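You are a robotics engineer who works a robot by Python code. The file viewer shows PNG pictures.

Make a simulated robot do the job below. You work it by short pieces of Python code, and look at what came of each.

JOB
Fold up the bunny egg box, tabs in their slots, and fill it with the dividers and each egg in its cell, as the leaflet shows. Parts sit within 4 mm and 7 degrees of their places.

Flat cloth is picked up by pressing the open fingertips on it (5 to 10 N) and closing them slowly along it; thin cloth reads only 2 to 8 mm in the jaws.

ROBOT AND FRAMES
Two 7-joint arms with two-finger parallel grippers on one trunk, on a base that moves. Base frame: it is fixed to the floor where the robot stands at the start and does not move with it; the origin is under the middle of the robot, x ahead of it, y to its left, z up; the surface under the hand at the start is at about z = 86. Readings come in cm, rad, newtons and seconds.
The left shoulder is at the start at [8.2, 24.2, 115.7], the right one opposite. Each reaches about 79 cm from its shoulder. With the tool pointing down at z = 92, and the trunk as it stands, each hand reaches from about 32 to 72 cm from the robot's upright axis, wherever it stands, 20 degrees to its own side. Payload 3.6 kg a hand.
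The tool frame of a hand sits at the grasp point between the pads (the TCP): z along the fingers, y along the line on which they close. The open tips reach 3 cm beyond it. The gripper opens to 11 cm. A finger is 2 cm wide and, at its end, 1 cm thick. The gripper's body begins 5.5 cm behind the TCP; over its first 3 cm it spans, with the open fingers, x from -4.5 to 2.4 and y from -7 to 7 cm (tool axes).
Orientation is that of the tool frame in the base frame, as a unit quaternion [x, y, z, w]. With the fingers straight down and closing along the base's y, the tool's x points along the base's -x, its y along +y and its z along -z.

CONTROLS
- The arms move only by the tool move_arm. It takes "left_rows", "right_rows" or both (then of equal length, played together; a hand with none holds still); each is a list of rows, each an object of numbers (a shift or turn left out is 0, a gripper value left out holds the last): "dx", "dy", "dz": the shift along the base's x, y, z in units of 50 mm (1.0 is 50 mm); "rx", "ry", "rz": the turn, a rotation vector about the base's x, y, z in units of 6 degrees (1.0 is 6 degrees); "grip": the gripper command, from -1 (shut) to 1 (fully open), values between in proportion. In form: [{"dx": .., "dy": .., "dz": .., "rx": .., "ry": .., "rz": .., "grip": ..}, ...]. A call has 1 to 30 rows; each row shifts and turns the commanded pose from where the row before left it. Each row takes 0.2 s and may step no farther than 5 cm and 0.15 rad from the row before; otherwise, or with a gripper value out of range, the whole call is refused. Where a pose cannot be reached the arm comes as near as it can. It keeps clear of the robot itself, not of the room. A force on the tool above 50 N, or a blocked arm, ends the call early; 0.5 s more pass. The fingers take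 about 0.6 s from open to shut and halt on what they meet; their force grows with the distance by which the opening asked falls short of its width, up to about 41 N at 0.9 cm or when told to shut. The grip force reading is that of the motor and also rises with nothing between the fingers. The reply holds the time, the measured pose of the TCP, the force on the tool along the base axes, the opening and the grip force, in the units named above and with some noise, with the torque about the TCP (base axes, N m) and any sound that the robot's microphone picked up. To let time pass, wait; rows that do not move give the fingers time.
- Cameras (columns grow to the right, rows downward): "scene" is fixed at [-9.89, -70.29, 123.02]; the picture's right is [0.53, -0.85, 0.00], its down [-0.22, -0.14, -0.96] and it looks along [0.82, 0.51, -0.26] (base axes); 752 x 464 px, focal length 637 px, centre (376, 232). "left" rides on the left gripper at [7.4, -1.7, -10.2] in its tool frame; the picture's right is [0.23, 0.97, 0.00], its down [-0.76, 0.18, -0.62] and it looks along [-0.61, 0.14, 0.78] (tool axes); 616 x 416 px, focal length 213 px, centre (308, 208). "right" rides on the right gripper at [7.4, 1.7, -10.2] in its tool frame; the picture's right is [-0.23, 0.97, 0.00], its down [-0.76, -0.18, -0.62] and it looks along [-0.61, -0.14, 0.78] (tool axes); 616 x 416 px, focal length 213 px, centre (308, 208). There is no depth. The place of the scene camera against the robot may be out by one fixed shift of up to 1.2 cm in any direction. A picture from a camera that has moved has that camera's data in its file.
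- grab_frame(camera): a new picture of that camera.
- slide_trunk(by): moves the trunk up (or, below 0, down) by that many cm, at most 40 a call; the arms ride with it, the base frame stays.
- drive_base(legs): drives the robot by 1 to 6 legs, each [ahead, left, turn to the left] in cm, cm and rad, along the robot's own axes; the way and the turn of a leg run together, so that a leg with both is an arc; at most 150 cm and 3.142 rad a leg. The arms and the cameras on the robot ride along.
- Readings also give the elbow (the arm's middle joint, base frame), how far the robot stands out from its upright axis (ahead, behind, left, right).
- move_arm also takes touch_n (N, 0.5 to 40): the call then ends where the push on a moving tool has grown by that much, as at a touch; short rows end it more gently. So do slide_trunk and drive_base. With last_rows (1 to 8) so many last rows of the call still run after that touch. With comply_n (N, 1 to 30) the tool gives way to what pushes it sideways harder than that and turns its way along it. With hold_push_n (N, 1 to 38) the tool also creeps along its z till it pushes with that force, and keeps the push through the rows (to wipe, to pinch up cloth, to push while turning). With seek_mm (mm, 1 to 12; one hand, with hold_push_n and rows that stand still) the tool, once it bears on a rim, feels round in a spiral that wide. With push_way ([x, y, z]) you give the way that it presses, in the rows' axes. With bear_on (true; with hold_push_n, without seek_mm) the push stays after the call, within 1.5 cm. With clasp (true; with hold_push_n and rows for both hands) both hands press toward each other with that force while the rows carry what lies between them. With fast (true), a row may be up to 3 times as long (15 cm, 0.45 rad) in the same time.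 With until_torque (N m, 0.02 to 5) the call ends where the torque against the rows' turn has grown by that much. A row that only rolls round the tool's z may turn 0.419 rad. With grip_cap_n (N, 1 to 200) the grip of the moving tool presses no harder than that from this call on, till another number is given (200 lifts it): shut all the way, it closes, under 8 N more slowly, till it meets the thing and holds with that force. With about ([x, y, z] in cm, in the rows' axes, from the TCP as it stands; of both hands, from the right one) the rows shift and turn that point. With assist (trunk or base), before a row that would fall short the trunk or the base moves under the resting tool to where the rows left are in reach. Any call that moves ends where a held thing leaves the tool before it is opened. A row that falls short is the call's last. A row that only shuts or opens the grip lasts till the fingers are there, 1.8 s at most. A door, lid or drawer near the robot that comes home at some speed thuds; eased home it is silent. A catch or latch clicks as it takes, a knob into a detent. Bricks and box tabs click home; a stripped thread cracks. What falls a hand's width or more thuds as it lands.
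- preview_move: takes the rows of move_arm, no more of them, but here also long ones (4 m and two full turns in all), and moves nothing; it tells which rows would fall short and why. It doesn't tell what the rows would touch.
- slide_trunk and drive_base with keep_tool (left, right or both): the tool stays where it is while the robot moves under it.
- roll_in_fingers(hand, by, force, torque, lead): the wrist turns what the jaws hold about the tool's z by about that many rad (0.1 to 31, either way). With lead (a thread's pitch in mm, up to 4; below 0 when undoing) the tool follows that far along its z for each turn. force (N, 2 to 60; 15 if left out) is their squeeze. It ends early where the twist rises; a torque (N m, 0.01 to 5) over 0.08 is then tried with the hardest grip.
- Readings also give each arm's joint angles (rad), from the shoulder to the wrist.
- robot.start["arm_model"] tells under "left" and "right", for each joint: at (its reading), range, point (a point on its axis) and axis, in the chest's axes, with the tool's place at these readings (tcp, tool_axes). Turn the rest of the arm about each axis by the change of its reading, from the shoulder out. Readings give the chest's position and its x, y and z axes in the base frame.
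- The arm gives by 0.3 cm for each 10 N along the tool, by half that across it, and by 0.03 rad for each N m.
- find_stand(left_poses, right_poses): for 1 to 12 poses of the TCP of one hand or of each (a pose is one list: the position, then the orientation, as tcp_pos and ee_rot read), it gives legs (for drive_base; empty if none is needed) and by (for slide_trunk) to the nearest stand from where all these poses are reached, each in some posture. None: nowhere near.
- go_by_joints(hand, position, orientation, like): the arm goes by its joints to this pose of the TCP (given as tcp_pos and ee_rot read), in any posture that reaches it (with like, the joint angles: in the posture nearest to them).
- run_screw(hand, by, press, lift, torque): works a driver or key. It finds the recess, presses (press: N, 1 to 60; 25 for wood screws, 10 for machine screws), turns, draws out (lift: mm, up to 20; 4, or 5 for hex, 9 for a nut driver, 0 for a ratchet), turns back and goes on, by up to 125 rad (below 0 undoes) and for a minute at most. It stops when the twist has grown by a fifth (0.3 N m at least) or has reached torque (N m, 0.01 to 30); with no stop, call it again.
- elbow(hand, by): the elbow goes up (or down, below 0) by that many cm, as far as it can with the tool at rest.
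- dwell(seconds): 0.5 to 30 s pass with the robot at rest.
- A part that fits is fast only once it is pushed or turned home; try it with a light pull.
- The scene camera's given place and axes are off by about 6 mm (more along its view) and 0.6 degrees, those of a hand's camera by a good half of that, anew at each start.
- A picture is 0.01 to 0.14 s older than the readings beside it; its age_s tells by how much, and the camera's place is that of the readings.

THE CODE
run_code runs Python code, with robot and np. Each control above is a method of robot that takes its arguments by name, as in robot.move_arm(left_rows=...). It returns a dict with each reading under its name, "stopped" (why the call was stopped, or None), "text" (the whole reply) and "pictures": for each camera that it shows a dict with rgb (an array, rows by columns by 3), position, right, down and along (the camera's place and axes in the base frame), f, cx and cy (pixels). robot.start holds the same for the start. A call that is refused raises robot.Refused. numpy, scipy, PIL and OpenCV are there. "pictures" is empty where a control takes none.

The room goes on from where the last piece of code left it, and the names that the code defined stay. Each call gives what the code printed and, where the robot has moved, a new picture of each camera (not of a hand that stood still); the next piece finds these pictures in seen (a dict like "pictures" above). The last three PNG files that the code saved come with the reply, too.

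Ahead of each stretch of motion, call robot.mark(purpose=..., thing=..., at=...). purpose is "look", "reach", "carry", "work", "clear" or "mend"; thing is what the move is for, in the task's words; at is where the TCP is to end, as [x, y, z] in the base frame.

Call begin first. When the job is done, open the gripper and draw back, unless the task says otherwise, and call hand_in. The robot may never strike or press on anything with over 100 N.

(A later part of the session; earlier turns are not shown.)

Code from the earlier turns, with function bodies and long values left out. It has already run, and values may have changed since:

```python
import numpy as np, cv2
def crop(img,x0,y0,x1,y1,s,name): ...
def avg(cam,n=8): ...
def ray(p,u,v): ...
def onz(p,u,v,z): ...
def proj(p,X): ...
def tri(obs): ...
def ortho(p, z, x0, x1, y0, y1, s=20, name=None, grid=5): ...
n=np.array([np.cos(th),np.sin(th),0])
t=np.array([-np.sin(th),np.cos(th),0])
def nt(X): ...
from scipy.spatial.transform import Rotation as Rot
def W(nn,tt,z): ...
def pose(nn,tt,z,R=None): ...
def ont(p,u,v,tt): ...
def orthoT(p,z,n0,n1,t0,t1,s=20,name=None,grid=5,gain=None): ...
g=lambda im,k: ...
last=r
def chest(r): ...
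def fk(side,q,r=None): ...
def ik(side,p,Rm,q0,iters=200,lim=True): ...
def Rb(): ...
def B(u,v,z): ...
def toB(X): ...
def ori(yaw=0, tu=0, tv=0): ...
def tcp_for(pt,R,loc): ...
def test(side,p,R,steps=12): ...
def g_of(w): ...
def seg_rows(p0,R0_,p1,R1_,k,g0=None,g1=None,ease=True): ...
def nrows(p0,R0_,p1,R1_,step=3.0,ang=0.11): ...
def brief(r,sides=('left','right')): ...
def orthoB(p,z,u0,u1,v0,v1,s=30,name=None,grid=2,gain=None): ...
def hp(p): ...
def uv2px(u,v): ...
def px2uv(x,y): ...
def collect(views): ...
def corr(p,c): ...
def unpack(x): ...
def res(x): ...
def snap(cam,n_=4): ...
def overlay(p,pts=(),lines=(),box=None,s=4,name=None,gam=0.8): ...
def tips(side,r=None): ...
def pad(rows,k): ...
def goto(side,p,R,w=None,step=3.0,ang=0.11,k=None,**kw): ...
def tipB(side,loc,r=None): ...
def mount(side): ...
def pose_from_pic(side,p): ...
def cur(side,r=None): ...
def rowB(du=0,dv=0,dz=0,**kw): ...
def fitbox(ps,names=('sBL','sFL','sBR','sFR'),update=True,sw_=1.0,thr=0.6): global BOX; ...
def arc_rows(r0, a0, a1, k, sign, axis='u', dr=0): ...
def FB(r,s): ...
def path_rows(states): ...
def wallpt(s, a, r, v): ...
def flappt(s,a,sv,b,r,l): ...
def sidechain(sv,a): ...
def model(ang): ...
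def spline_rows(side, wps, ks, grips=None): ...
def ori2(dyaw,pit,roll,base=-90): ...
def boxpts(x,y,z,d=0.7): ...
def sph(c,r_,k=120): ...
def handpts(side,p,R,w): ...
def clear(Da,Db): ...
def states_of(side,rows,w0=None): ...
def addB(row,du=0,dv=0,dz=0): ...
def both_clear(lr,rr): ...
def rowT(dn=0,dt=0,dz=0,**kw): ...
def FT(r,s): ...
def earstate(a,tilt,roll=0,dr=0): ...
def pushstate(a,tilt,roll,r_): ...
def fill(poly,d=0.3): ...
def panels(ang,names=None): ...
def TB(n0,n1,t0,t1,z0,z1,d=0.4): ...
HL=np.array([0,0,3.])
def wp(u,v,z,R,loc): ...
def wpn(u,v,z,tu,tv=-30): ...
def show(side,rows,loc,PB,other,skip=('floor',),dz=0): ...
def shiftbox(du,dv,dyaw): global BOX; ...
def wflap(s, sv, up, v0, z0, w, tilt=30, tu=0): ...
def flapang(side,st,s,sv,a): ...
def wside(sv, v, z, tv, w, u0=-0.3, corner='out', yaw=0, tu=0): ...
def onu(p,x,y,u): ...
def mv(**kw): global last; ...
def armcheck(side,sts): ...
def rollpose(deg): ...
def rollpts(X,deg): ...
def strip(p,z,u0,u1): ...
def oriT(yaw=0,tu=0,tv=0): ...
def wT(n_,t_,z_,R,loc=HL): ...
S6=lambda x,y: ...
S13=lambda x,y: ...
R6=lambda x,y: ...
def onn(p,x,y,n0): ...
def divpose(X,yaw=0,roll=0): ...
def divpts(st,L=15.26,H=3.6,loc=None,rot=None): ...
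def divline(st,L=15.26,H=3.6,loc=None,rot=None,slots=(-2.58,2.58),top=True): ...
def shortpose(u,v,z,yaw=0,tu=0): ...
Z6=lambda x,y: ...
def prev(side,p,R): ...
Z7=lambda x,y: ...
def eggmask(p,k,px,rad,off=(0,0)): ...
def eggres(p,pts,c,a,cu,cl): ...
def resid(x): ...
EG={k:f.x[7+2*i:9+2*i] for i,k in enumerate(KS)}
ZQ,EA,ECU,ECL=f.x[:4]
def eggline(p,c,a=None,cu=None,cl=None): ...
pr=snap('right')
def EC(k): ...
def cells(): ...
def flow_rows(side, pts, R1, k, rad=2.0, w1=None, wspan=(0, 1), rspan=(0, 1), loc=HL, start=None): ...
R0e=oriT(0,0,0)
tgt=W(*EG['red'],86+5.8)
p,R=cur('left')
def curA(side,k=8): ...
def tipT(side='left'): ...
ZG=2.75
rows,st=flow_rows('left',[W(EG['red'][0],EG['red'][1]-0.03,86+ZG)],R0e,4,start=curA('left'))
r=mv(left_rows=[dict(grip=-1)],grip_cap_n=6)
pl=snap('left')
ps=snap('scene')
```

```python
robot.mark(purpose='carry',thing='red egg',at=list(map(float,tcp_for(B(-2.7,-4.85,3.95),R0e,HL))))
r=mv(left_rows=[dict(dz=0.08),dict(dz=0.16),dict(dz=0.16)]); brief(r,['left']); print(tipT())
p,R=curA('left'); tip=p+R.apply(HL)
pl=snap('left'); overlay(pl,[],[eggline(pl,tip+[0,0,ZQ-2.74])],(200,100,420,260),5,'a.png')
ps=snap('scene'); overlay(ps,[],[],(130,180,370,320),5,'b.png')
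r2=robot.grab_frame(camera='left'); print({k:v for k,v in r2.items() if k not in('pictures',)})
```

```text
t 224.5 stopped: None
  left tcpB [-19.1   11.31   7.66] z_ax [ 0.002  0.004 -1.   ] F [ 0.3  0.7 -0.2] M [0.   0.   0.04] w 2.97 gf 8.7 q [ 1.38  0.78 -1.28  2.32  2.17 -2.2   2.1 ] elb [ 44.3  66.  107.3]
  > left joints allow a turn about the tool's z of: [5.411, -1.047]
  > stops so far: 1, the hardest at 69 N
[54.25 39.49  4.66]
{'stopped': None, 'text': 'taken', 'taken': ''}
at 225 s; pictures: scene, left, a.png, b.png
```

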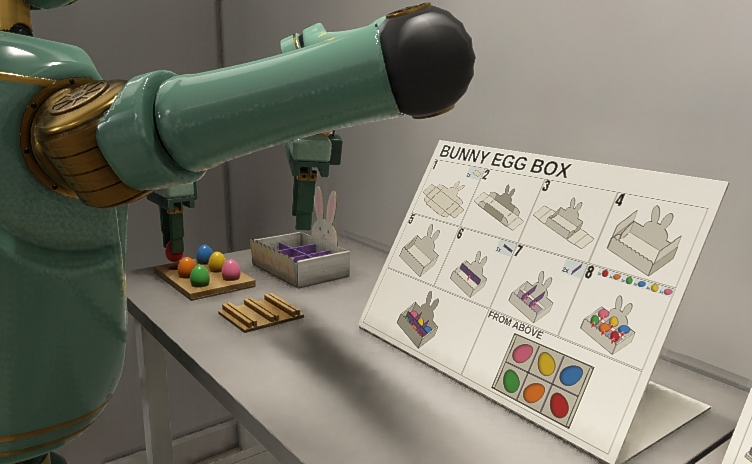

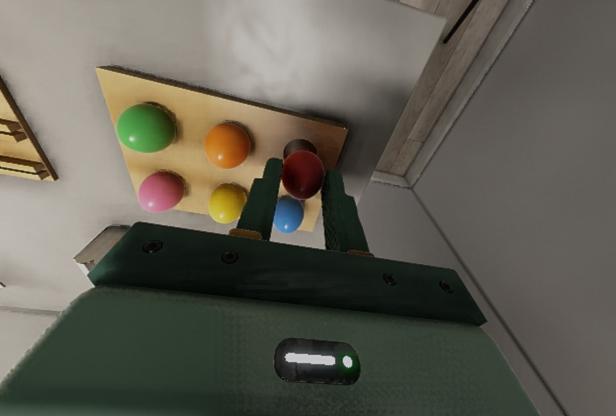

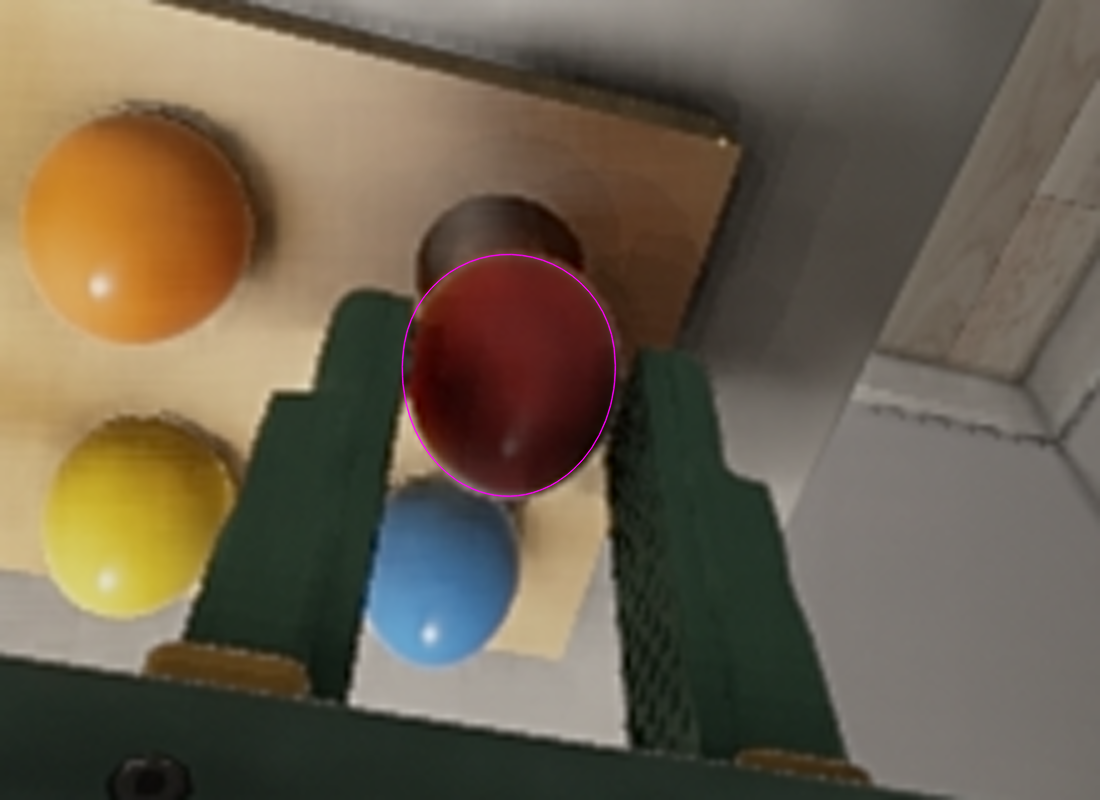

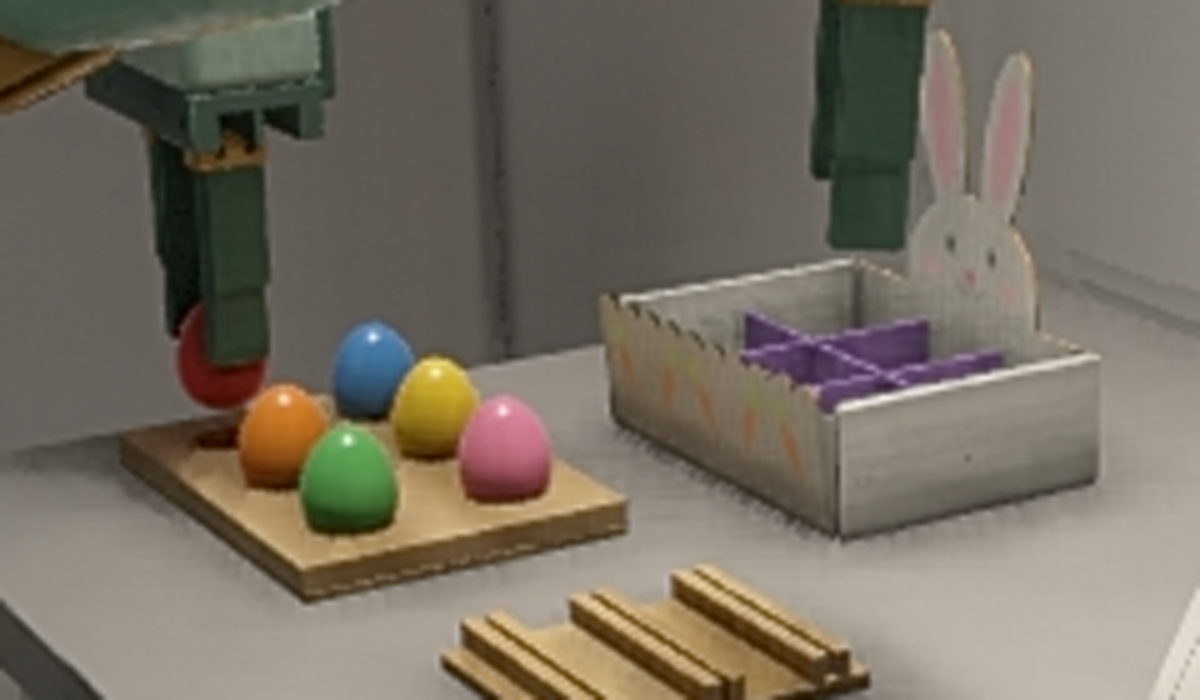

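```python
CMD=[W(54.18,39.39,86+4.72)-R0e.apply(HL),R0e]
def go(pts,R1,k,call={},**kw):
    global CMD
    rows,st=flow_rows('left',pts,R1,k,start=tuple(CMD),**kw)
    r=mv(left_rows=rows,**call)
    if r['stopped'] is None:
        p,R=st[-1]; pm,Rm=curA('left',3); tipc=p+R.apply(HL); d=pm+Rm.apply(HL)-tipc
        Rn=Rot.from_rotvec((Rm*R.inv()).as_rotvec()*0.2)*R
        CMD=[tipc+0.2*d-Rn.apply(HL),Rn]; print('   read-cmd',np.round([d@n,d@t,d[2]],2),'rot',np.round(np.degrees((Rm*R.inv()).as_rotvec()),2))
    else: CMD=list(curA('left',3))
    return r
hov=B(-2.7,-4.85,7.6)
pts=[W(54.18,39.39,86+9.8),B(-2.7,-4.85,9.8),hov]
rows,st=flow_rows('left',pts,R0e,12,rad=3.5,start=tuple(CMD))
print([list(np.round(toB(p+R.apply(HL)),1)) for p,R in st])
pR,RR=cur('right'); print(min(clear(handpts('left',p,R,3),handpts('right',pR,RR,4)) for p,R in st))
print(robot.preview_move(left_rows=rows)['text'])
```

```text
[[np.float64(-19.2), np.float64(11.2), np.float64(4.7)], [np.float64(-19.2), np.float64(11.2), np.float64(5.9)], [np.float64(-19.1), np.float64(11.2), np.float64(7.6)], [np.float64(-18.2), np.float64(10.3), np.float64(9.4)], [np.float64(-16.3), np.float64(8.4), np.float64(9.8)], [np.float64(-14.1), np.float64(6.3), np.float64(9.8)], [np.float64(-11.8), np.float64(4.0), np.float64(9.8)], [np.float64(-9.5), np.float64(1.8), np.float64(9.8)], [np.float64(-7.3), np.float64(-0.3), np.float64(9.8)], [np.float64(-5.4), np.float64(-2.3), np.float64(9.8)], [np.float64(-3.7), np.float64(-3.8), np.float64(9.6)], [np.float64(-2.7), np.float64(-4.8), np.float64(8.7)], [np.float64(-2.7), np.float64(-4.9), np.float64(7.6)]]
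(8.9, 'body', 'body')
every row is in reach
at 225 s; pictures: scene
```

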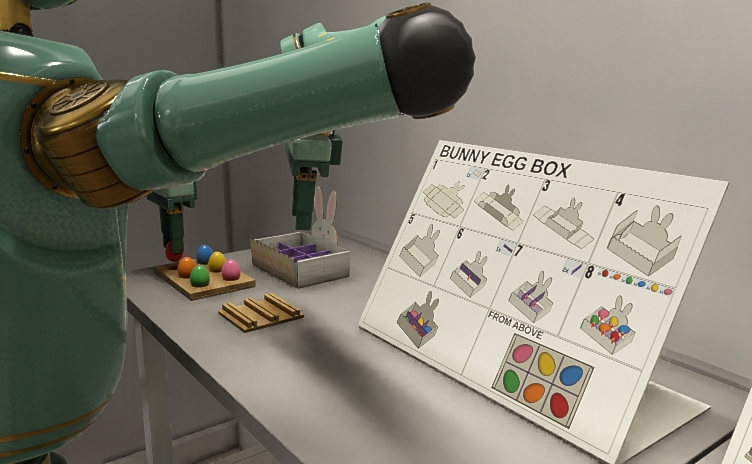

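```python
r=go(pts,R0e,12,rad=3.5); brief(r,['left'])
pl=snap('left'); pr=snap('right')
def rim():
    return [[B(-5.8,-7.75,4.85),B(5.5,-7.75,4.85)],[B(-5.8,7.75,4.85),B(5.5,7.75,4.85)],[B(-5.3,-8.6,0),B(-5.3,8.6,0)]]
overlay(pl,[],cells()+rim(),(180,60,500,280),4,'a.png',gam=.6)
overlay(pr,[],cells(),(400,0,616,190),5,'b.png')
```

```text
read-cmd [-0.1   0.07  0.03] rot [ 0.15 -0.05  0.01]
t 227.7 stopped: None
  left tcpB [-2.8  -4.78 10.63] z_ax [-0.     0.003 -1.   ] F [ 0.2 -0.3 -0.8] M [-0.04  0.   -0.03] w 2.97 gf 8.9 q [ 1.52  0.07 -1.27  1.41  2.13 -2.28  1.94] elb [ 55.3  47.4 109.9]
  > left joints allow a turn about the tool's z of: [5.236, -1.92]
  > stops so far: 1, the hardest at 69 N
at 228 s; pictures: scene, left, a.png, b.png
```

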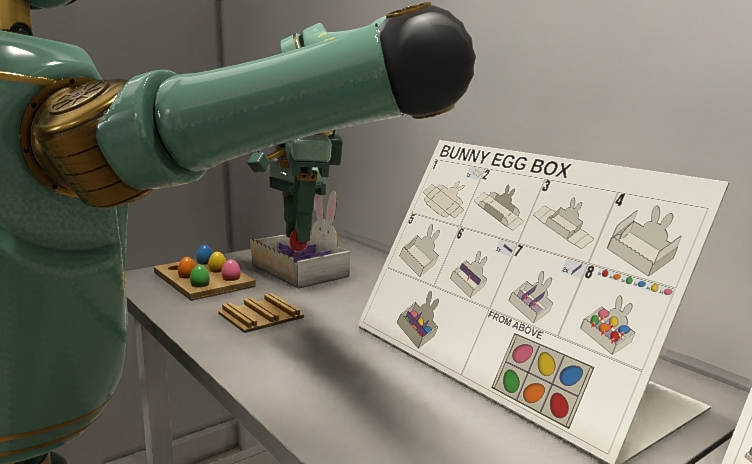

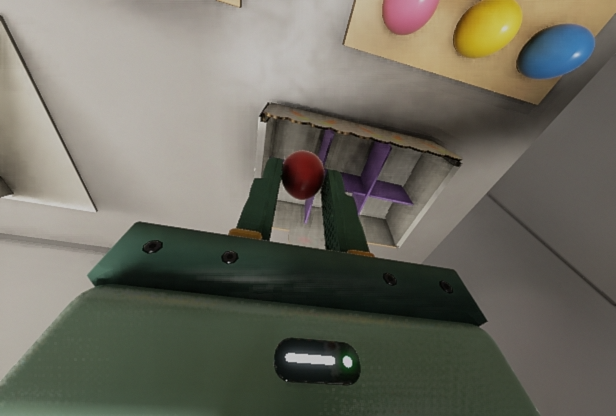

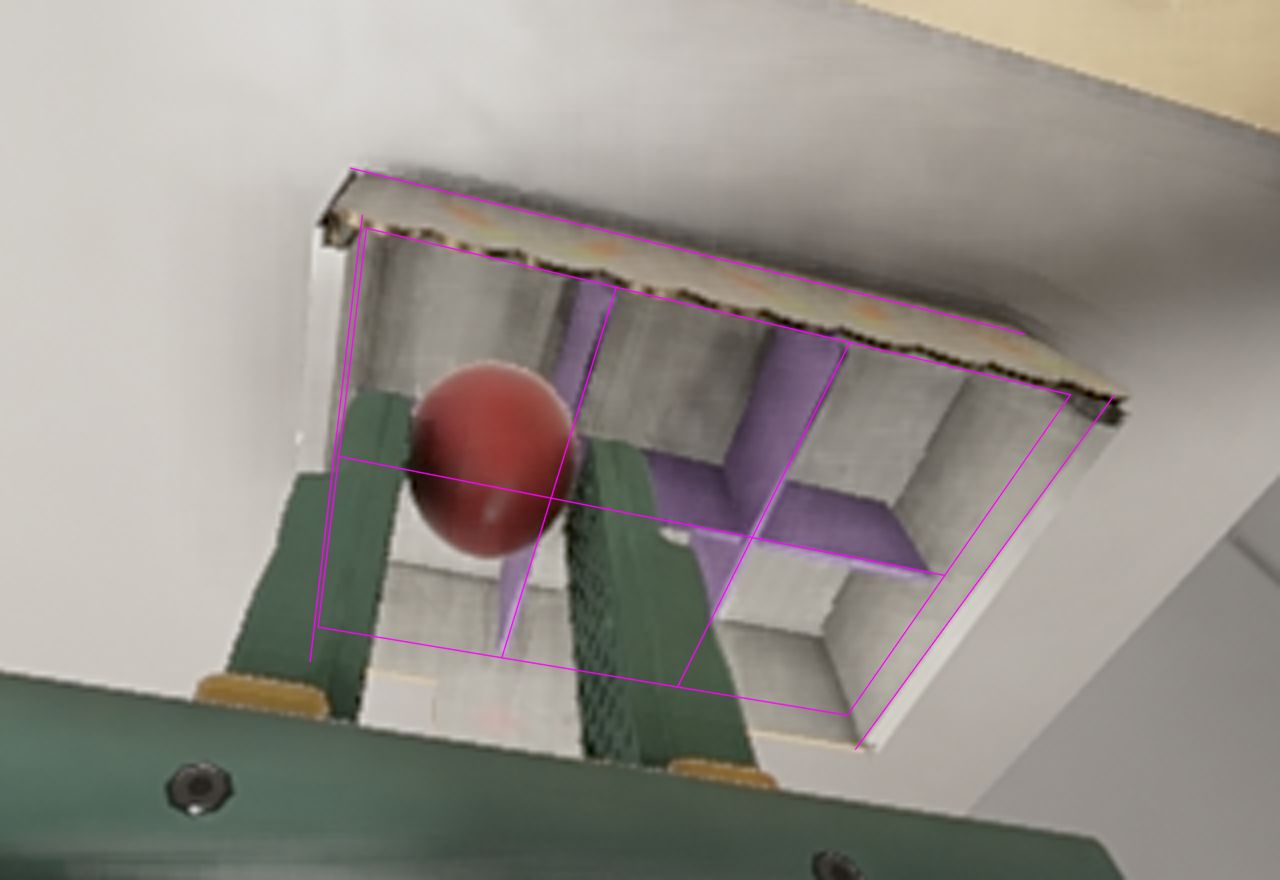

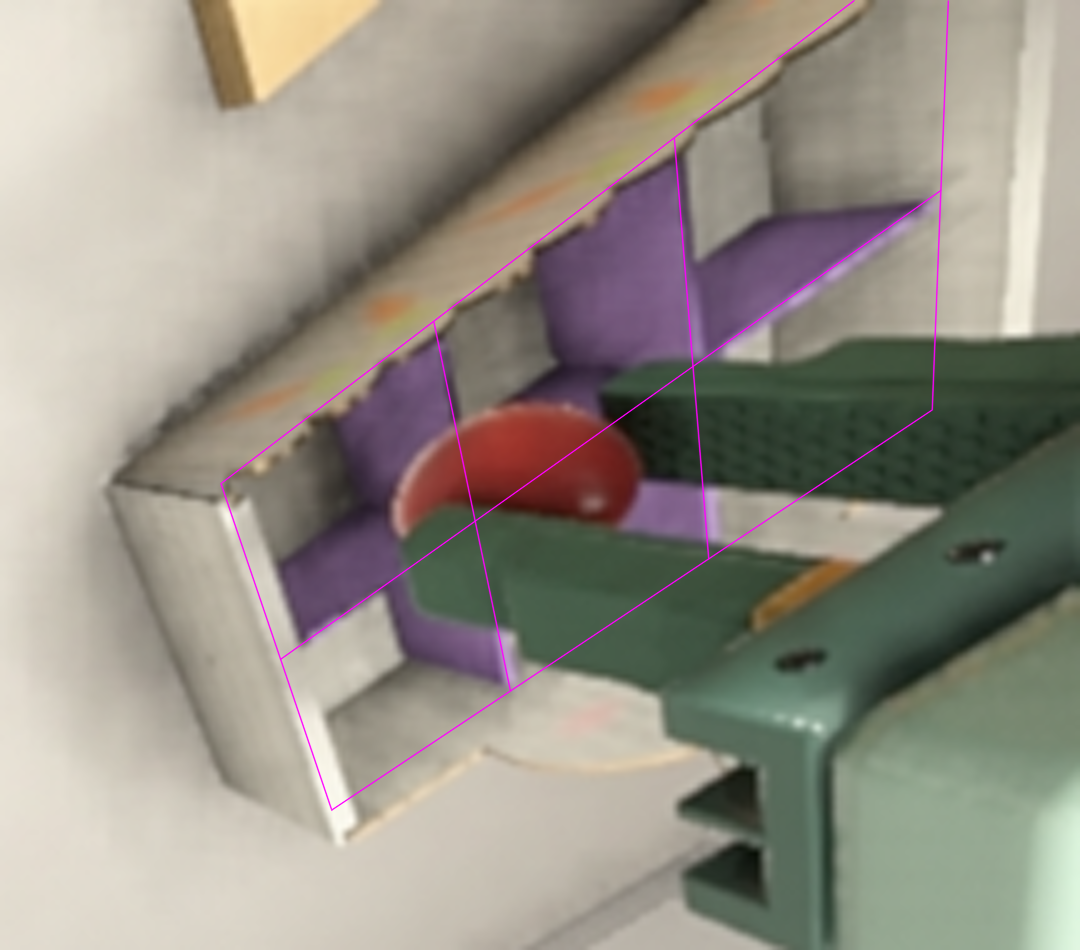

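```python
orthoB(pl,4.85,-8,7,-10,10,45,'c.png',grid=1)
r=go([B(-2.7,-4.85,3.95)],R0e,5,call=dict(touch_n=3)); brief(r,['left'])
pl=snap('left'); pr=snap('right')
overlay(pl,[],[],(180,60,500,280),4,'a.png',gam=.6)
overlay(pr,[],[],(400,0,616,190),5,'b.png')
```

```text
read-cmd [-0.01  0.11  0.09] rot [ 0.22  0.05 -0.03]
t 229.6 stopped: None
  left tcpB [-2.71 -4.75  7.04] z_ax [-0.002  0.003 -1.   ] F [-1.1 -0.1 -1. ] M [-0.   -0.02  0.  ] w 2.97 gf 8.5 q [ 1.44  0.07 -1.27  1.4   2.01 -2.23  1.87] elb [ 54.7  47.1 107.1]
  > left joints allow a turn about the tool's z of: [5.061, -1.92]
  > stops so far: 1, the hardest at 69 N
at 230 s; pictures: scene, left, c.png, a.png, b.png
```

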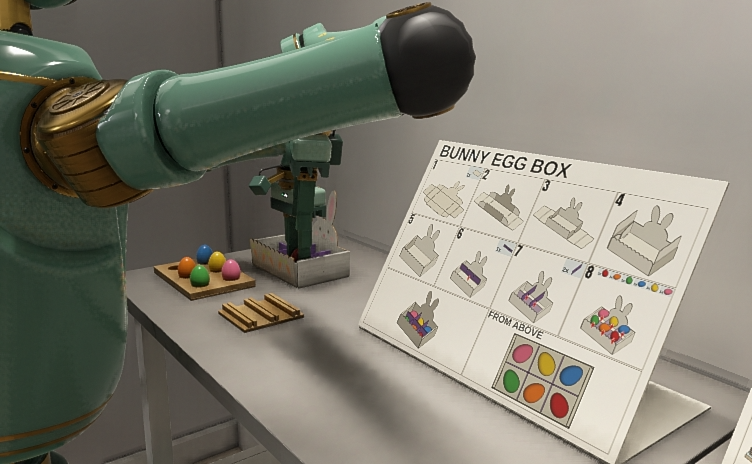

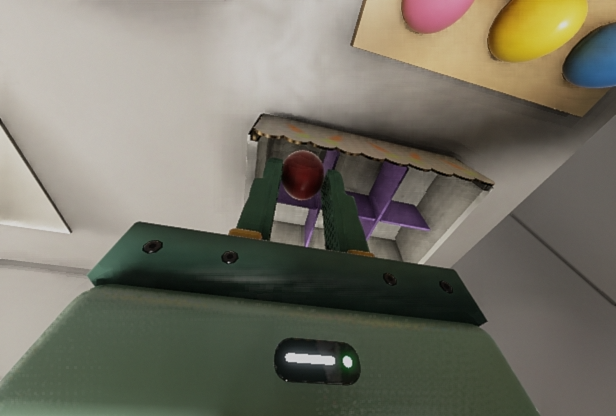

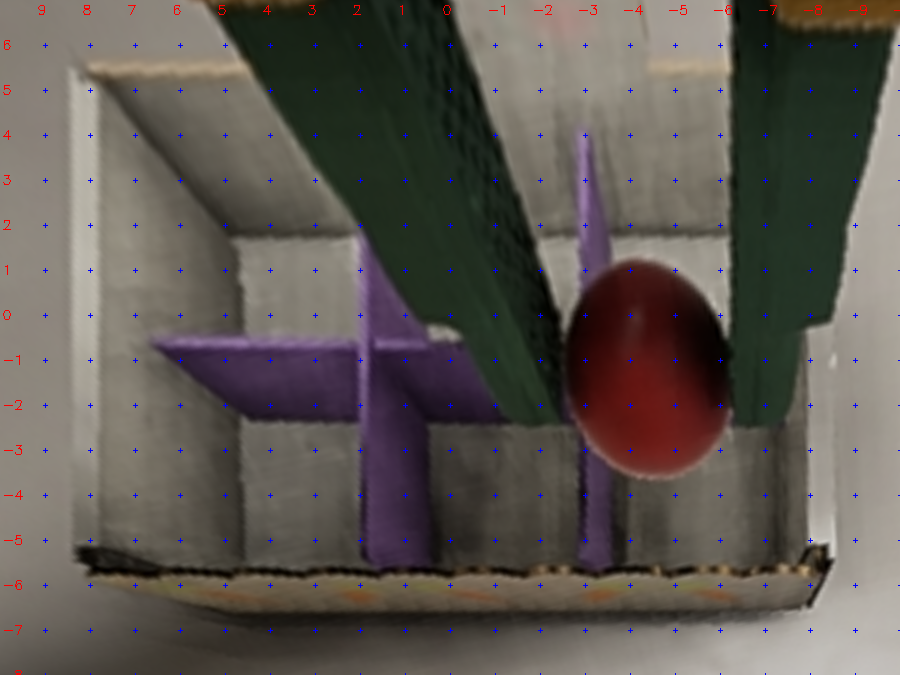

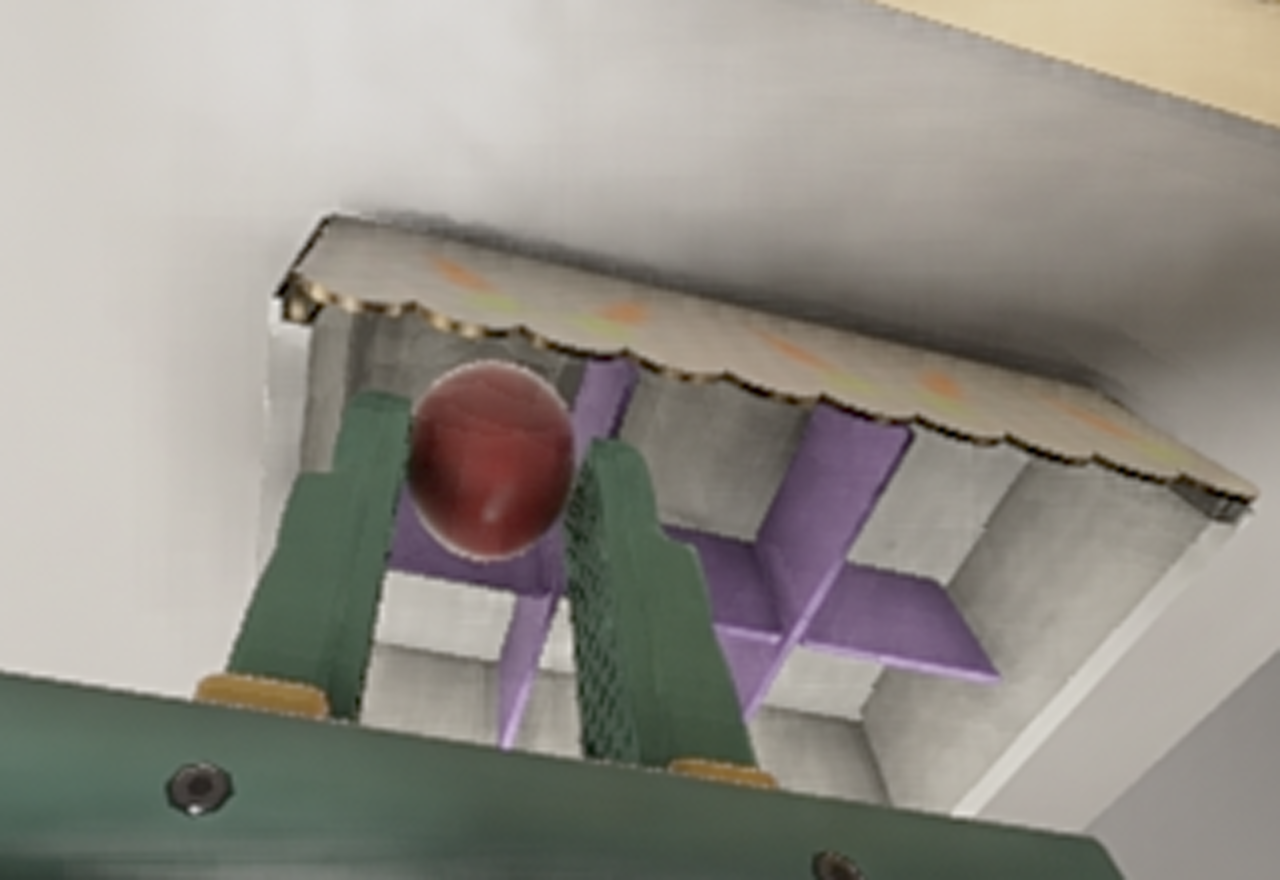

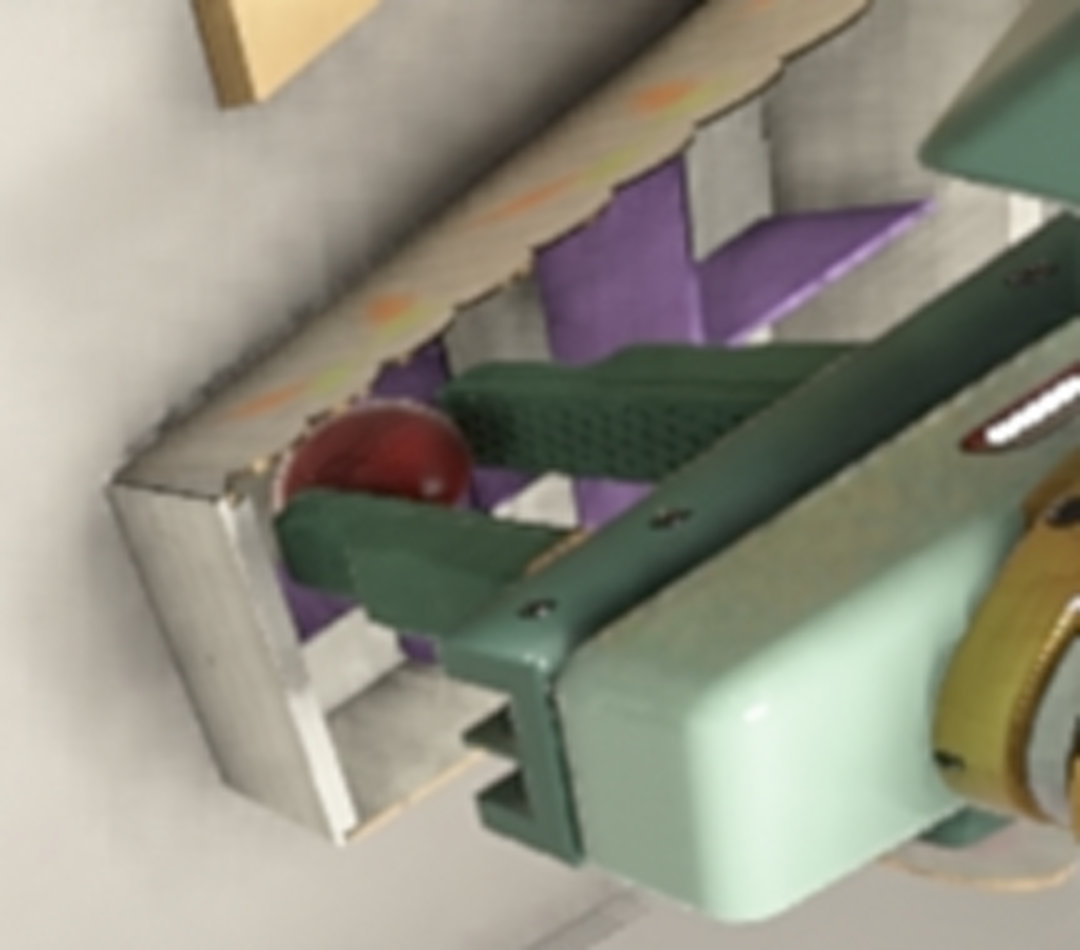

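```python
robot.mark(purpose='clear',thing='red egg',at=list(map(float,tcp_for(B(-2.7,-4.85,8),R0e,HL))))
r=mv(left_rows=[dict(grip=g_of(3.45))]); brief(r,['left'])
pl=snap('left'); pr=snap('right')
overlay(pl,[],[],(180,60,500,280),4,'a.png',gam=.6)
overlay(pr,[],[],(400,0,616,190),5,'b.png')
```

```text
t 229.9 stopped: None
  left tcpB [-2.62 -4.77  6.93] z_ax [-0.001  0.004 -1.   ] F [-0.1 -0.5 -0.8] M [ 0.   -0.01 -0.03] w 3.49 gf 0.1 q [ 1.44  0.07 -1.27  1.39  2.01 -2.23  1.87] elb [ 54.8  46.8 107.1]
  > left joints allow a turn about the tool's z of: [5.061, -1.92]
  > stops so far: 1, the hardest at 69 N
at 230 s; pictures: scene, left, a.png, b.png
```

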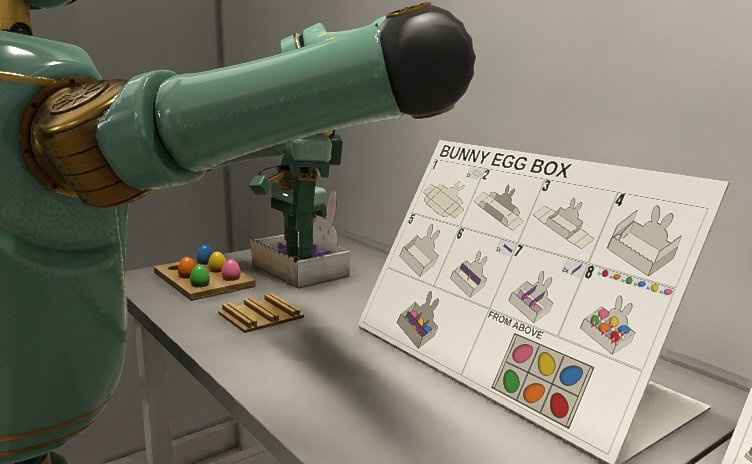

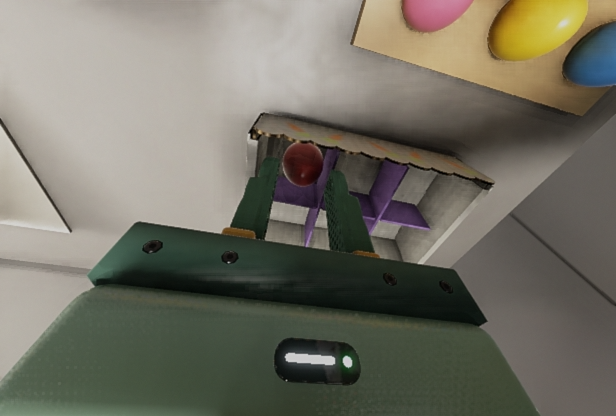

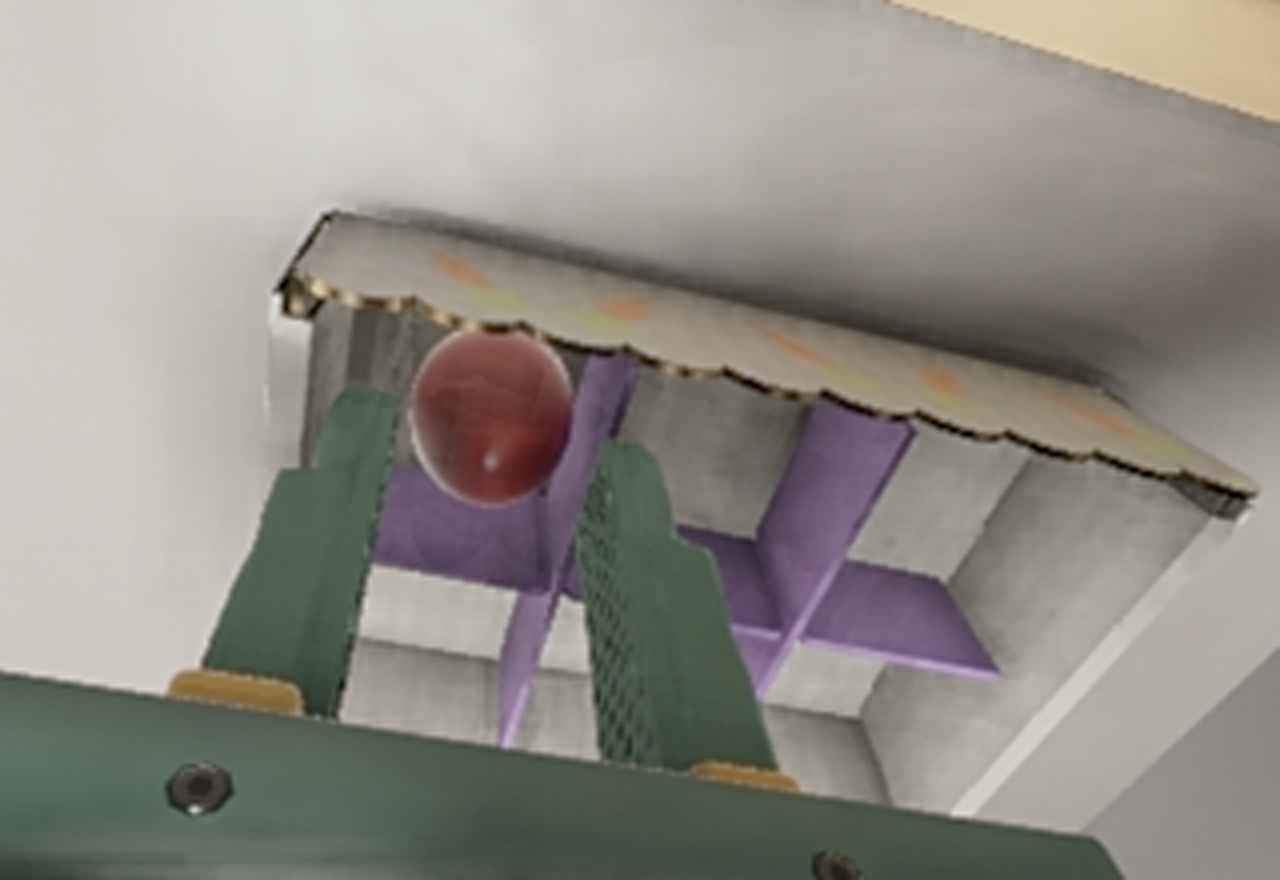

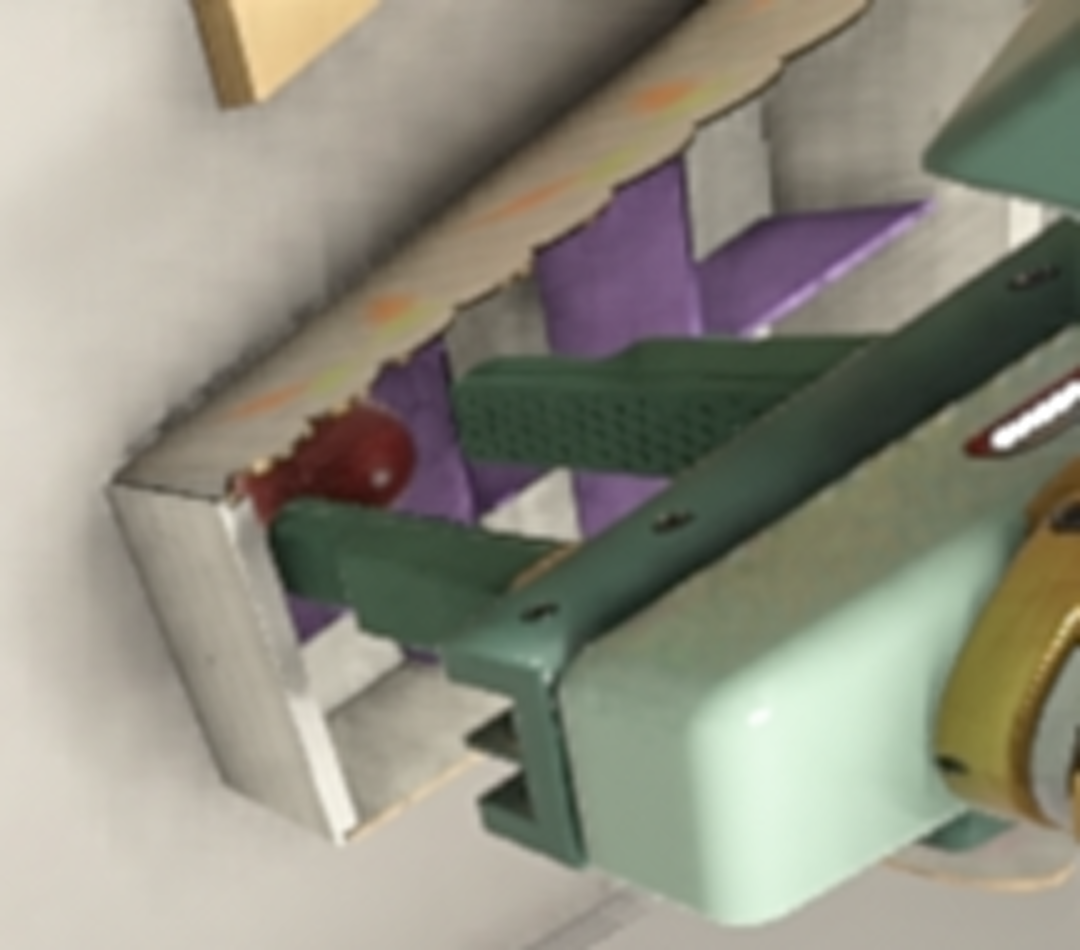

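```python
def tipC(): return CMD[0]+CMD[1].apply(HL)
def fetch(name,R1,zg=ZG,k=14,up=8.4,dn=0.0,dt=-0.03,pre=None,rspan=(0.15,0.8)):
    X=tipC(); e=W(EG[name][0]+dn,EG[name][1]+dt,86+zg)
    robot.mark(purpose='reach',thing=name+' egg',at=list(map(float,e-R1.apply(HL))))
    pts=(pre or [np.r_[X[:2],86+up]])+[np.r_[e[:2],86+up],e]
    r=go(pts,R1,k,rad=2.8,w1=4.2,wspan=(0.2,1),rspan=rspan); brief(r,['left']); return r
def shut():
    r=mv(left_rows=[dict(grip=-1)],grip_cap_n=6); brief(r,['left']); return r
def looks(name=None,off=None):
    global pl,pr,ps
    pl=snap('left'); pr=snap('right')
    overlay(pl,[],[eggline(pl,EC(name))] if name else [],(180,60,500,280),4,'a.png',gam=.6)
    overlay(pr,[],[],(400,0,616,190),5,'b.png')
r=fetch('orange',R0e)
if r['stopped'] is None and np.linalg.norm(r['left_contact_force'])<3: shut()
looks('orange')
```

```text
read-cmd [0.03 0.2  0.01] rot [ 0.17  0.04 -0.08]
t 233.3 stopped: None
  left tcpB [-19.24   5.66   5.76] z_ax [-0.002  0.003 -1.   ] F [-0.8  0.   0. ] M [ 0.04 -0.05 -0.07] w 4.17 gf 0.0 q [ 1.36  0.58 -1.36  2.26  2.1  -2.21  2.24] elb [ 47.8  61.5 106.1]
  > left joints allow a turn about the tool's z of: [5.585, -0.873]
  > stops so far: 1, the hardest at 69 N
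t 234.4 stopped: None
  left tcpB [-19.13   5.52   5.76] z_ax [-0.002  0.001 -1.   ] F [0.3 0.3 0.3] M [-0.01 -0.01 -0.03] w 2.98 gf 8.8 q [ 1.36  0.58 -1.36  2.26  2.1  -2.21  2.24] elb [ 48.   61.7 106.2]
  > left joints allow a turn about the tool's z of: [5.585, -0.873]
  > stops so far: 1, the hardest at 69 N
at 234 s; pictures: scene, left, a.png, b.png
```

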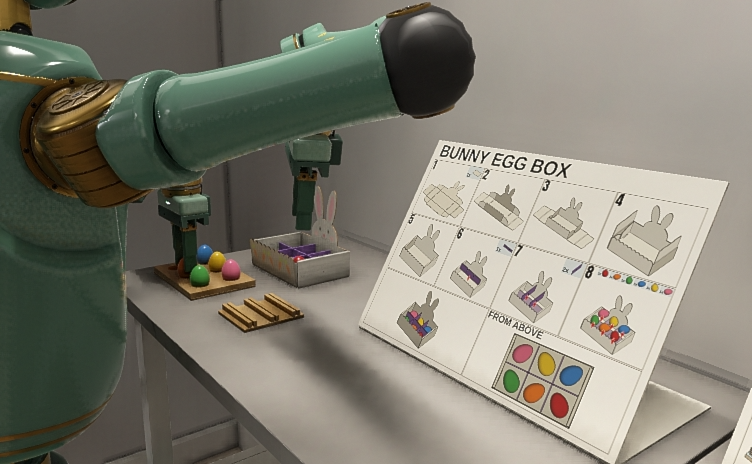

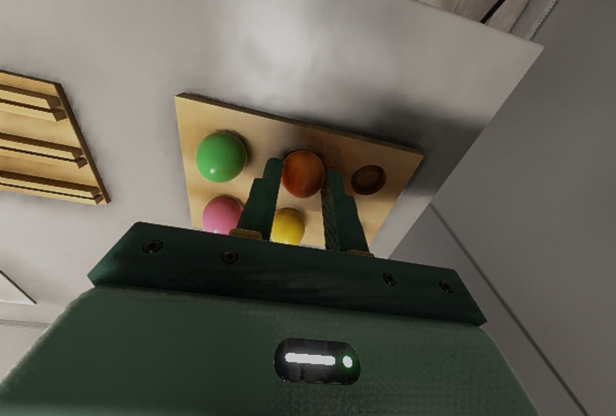

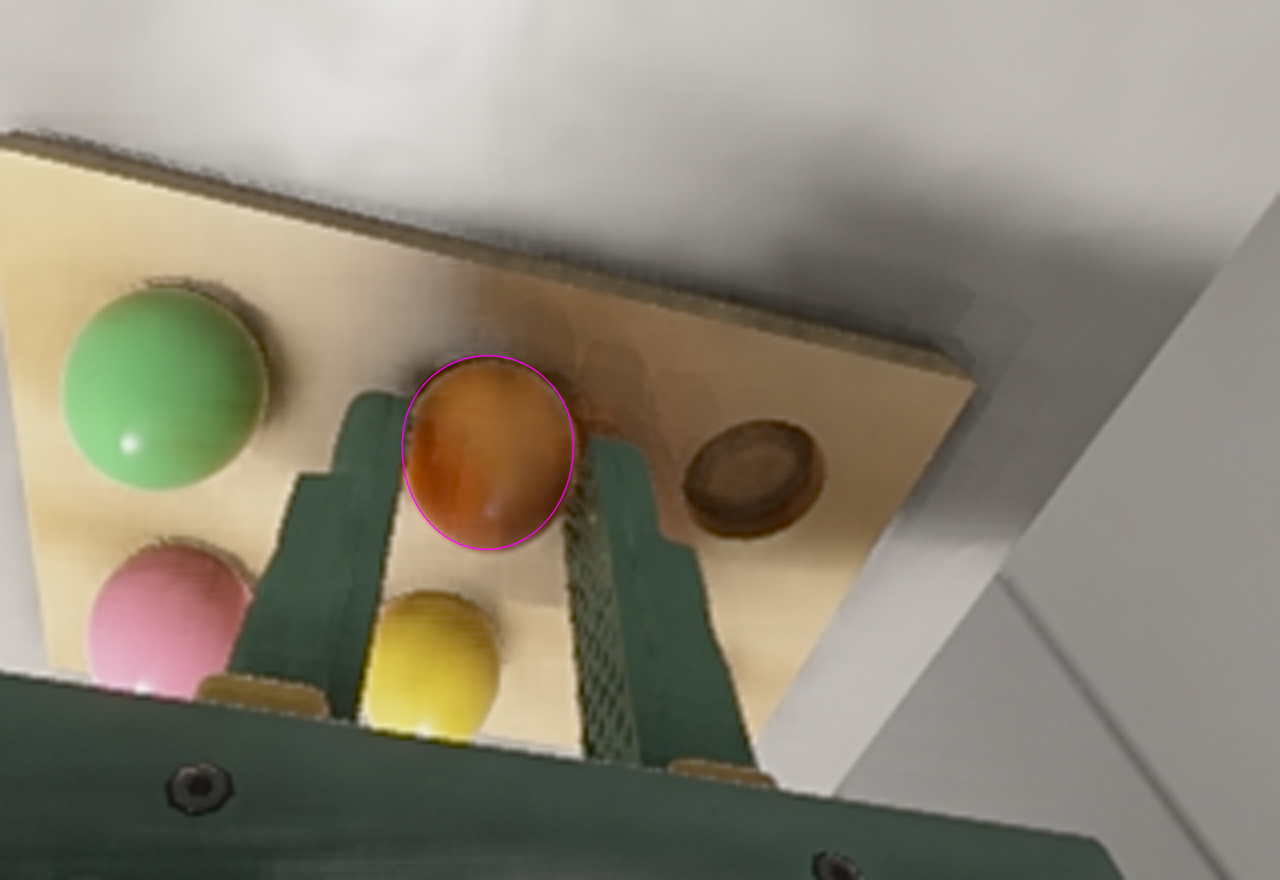

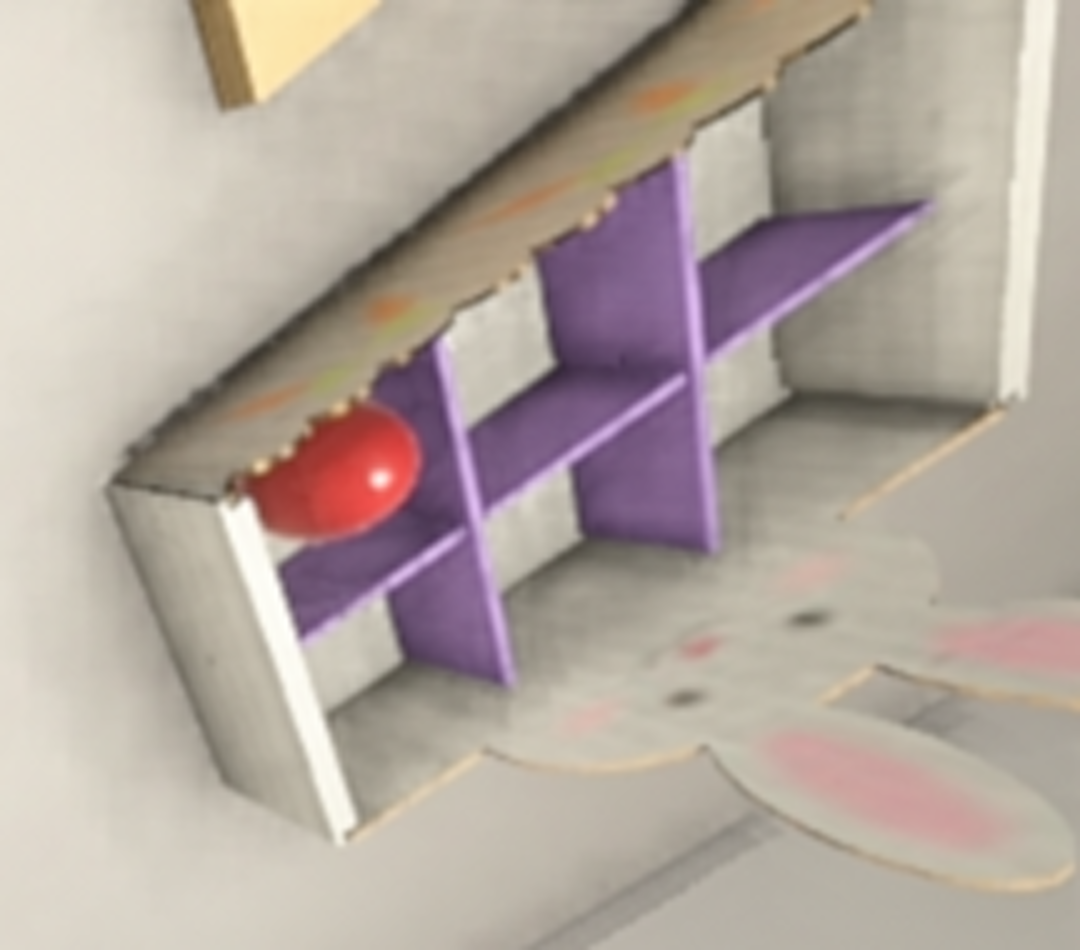

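```python
def bring(name,u,v,z,R1,k=17,up=9.7,rspan=(0.2,0.75)):
    X=tipC(); e=B(u,v,z)
    robot.mark(purpose='carry',thing=name+' egg',at=list(map(float,e-R1.apply(HL))))
    r=go([np.r_[X[:2],86+up],np.r_[e[:2],86+up],e],R1,k,rad=3.0,rspan=rspan); brief(r,['left']); return r
def letgo(name):
    robot.mark(purpose='clear',thing=name+' egg',at=list(map(float,CMD[0]+[0,0,4.4])))
    r=mv(left_rows=[dict(grip=g_of(3.45))]); brief(r,['left']); return r
r=bring('orange',-2.65,-0.15,3.95,R0e)
if r['stopped'] is None and np.linalg.norm(r['left_contact_force'])<3 and r['left_width']>2.7: letgo('orange')
looks()
```

```text
read-cmd [-0.12  0.02  0.07] rot [-0.08 -0.16 -0.07]
t 238.2 stopped: None
  left tcpB [-2.77 -0.13  7.02] z_ax [ 0.003 -0.    -1.   ] F [0.9 0.4 0.1] M [ 0.01 -0.01 -0.03] w 2.98 gf 8.7 q [ 1.41  0.2  -1.23  1.49  2.03 -2.26  1.85] elb [ 53.7  51.1 106.4]
  > left joints allow a turn about the tool's z of: [5.061, -1.92]
  > stops so far: 1, the hardest at 69 N
t 238.7 stopped: None
  left tcpB [-2.7  -0.12  6.93] z_ax [ 0.002 -0.002 -1.   ] F [0.5 0.4 0.3] M [ 0.02 -0.   -0.05] w 3.45 gf 0.0 q [ 1.41  0.2  -1.23  1.5   2.03 -2.26  1.85] elb [ 53.9  50.9 106.3]
  > left joints allow a turn about the tool's z of: [5.061, -1.92]
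  > stops so far: 1, the hardest at 69 N
at 239 s; pictures: scene, left, a.png, b.png
```

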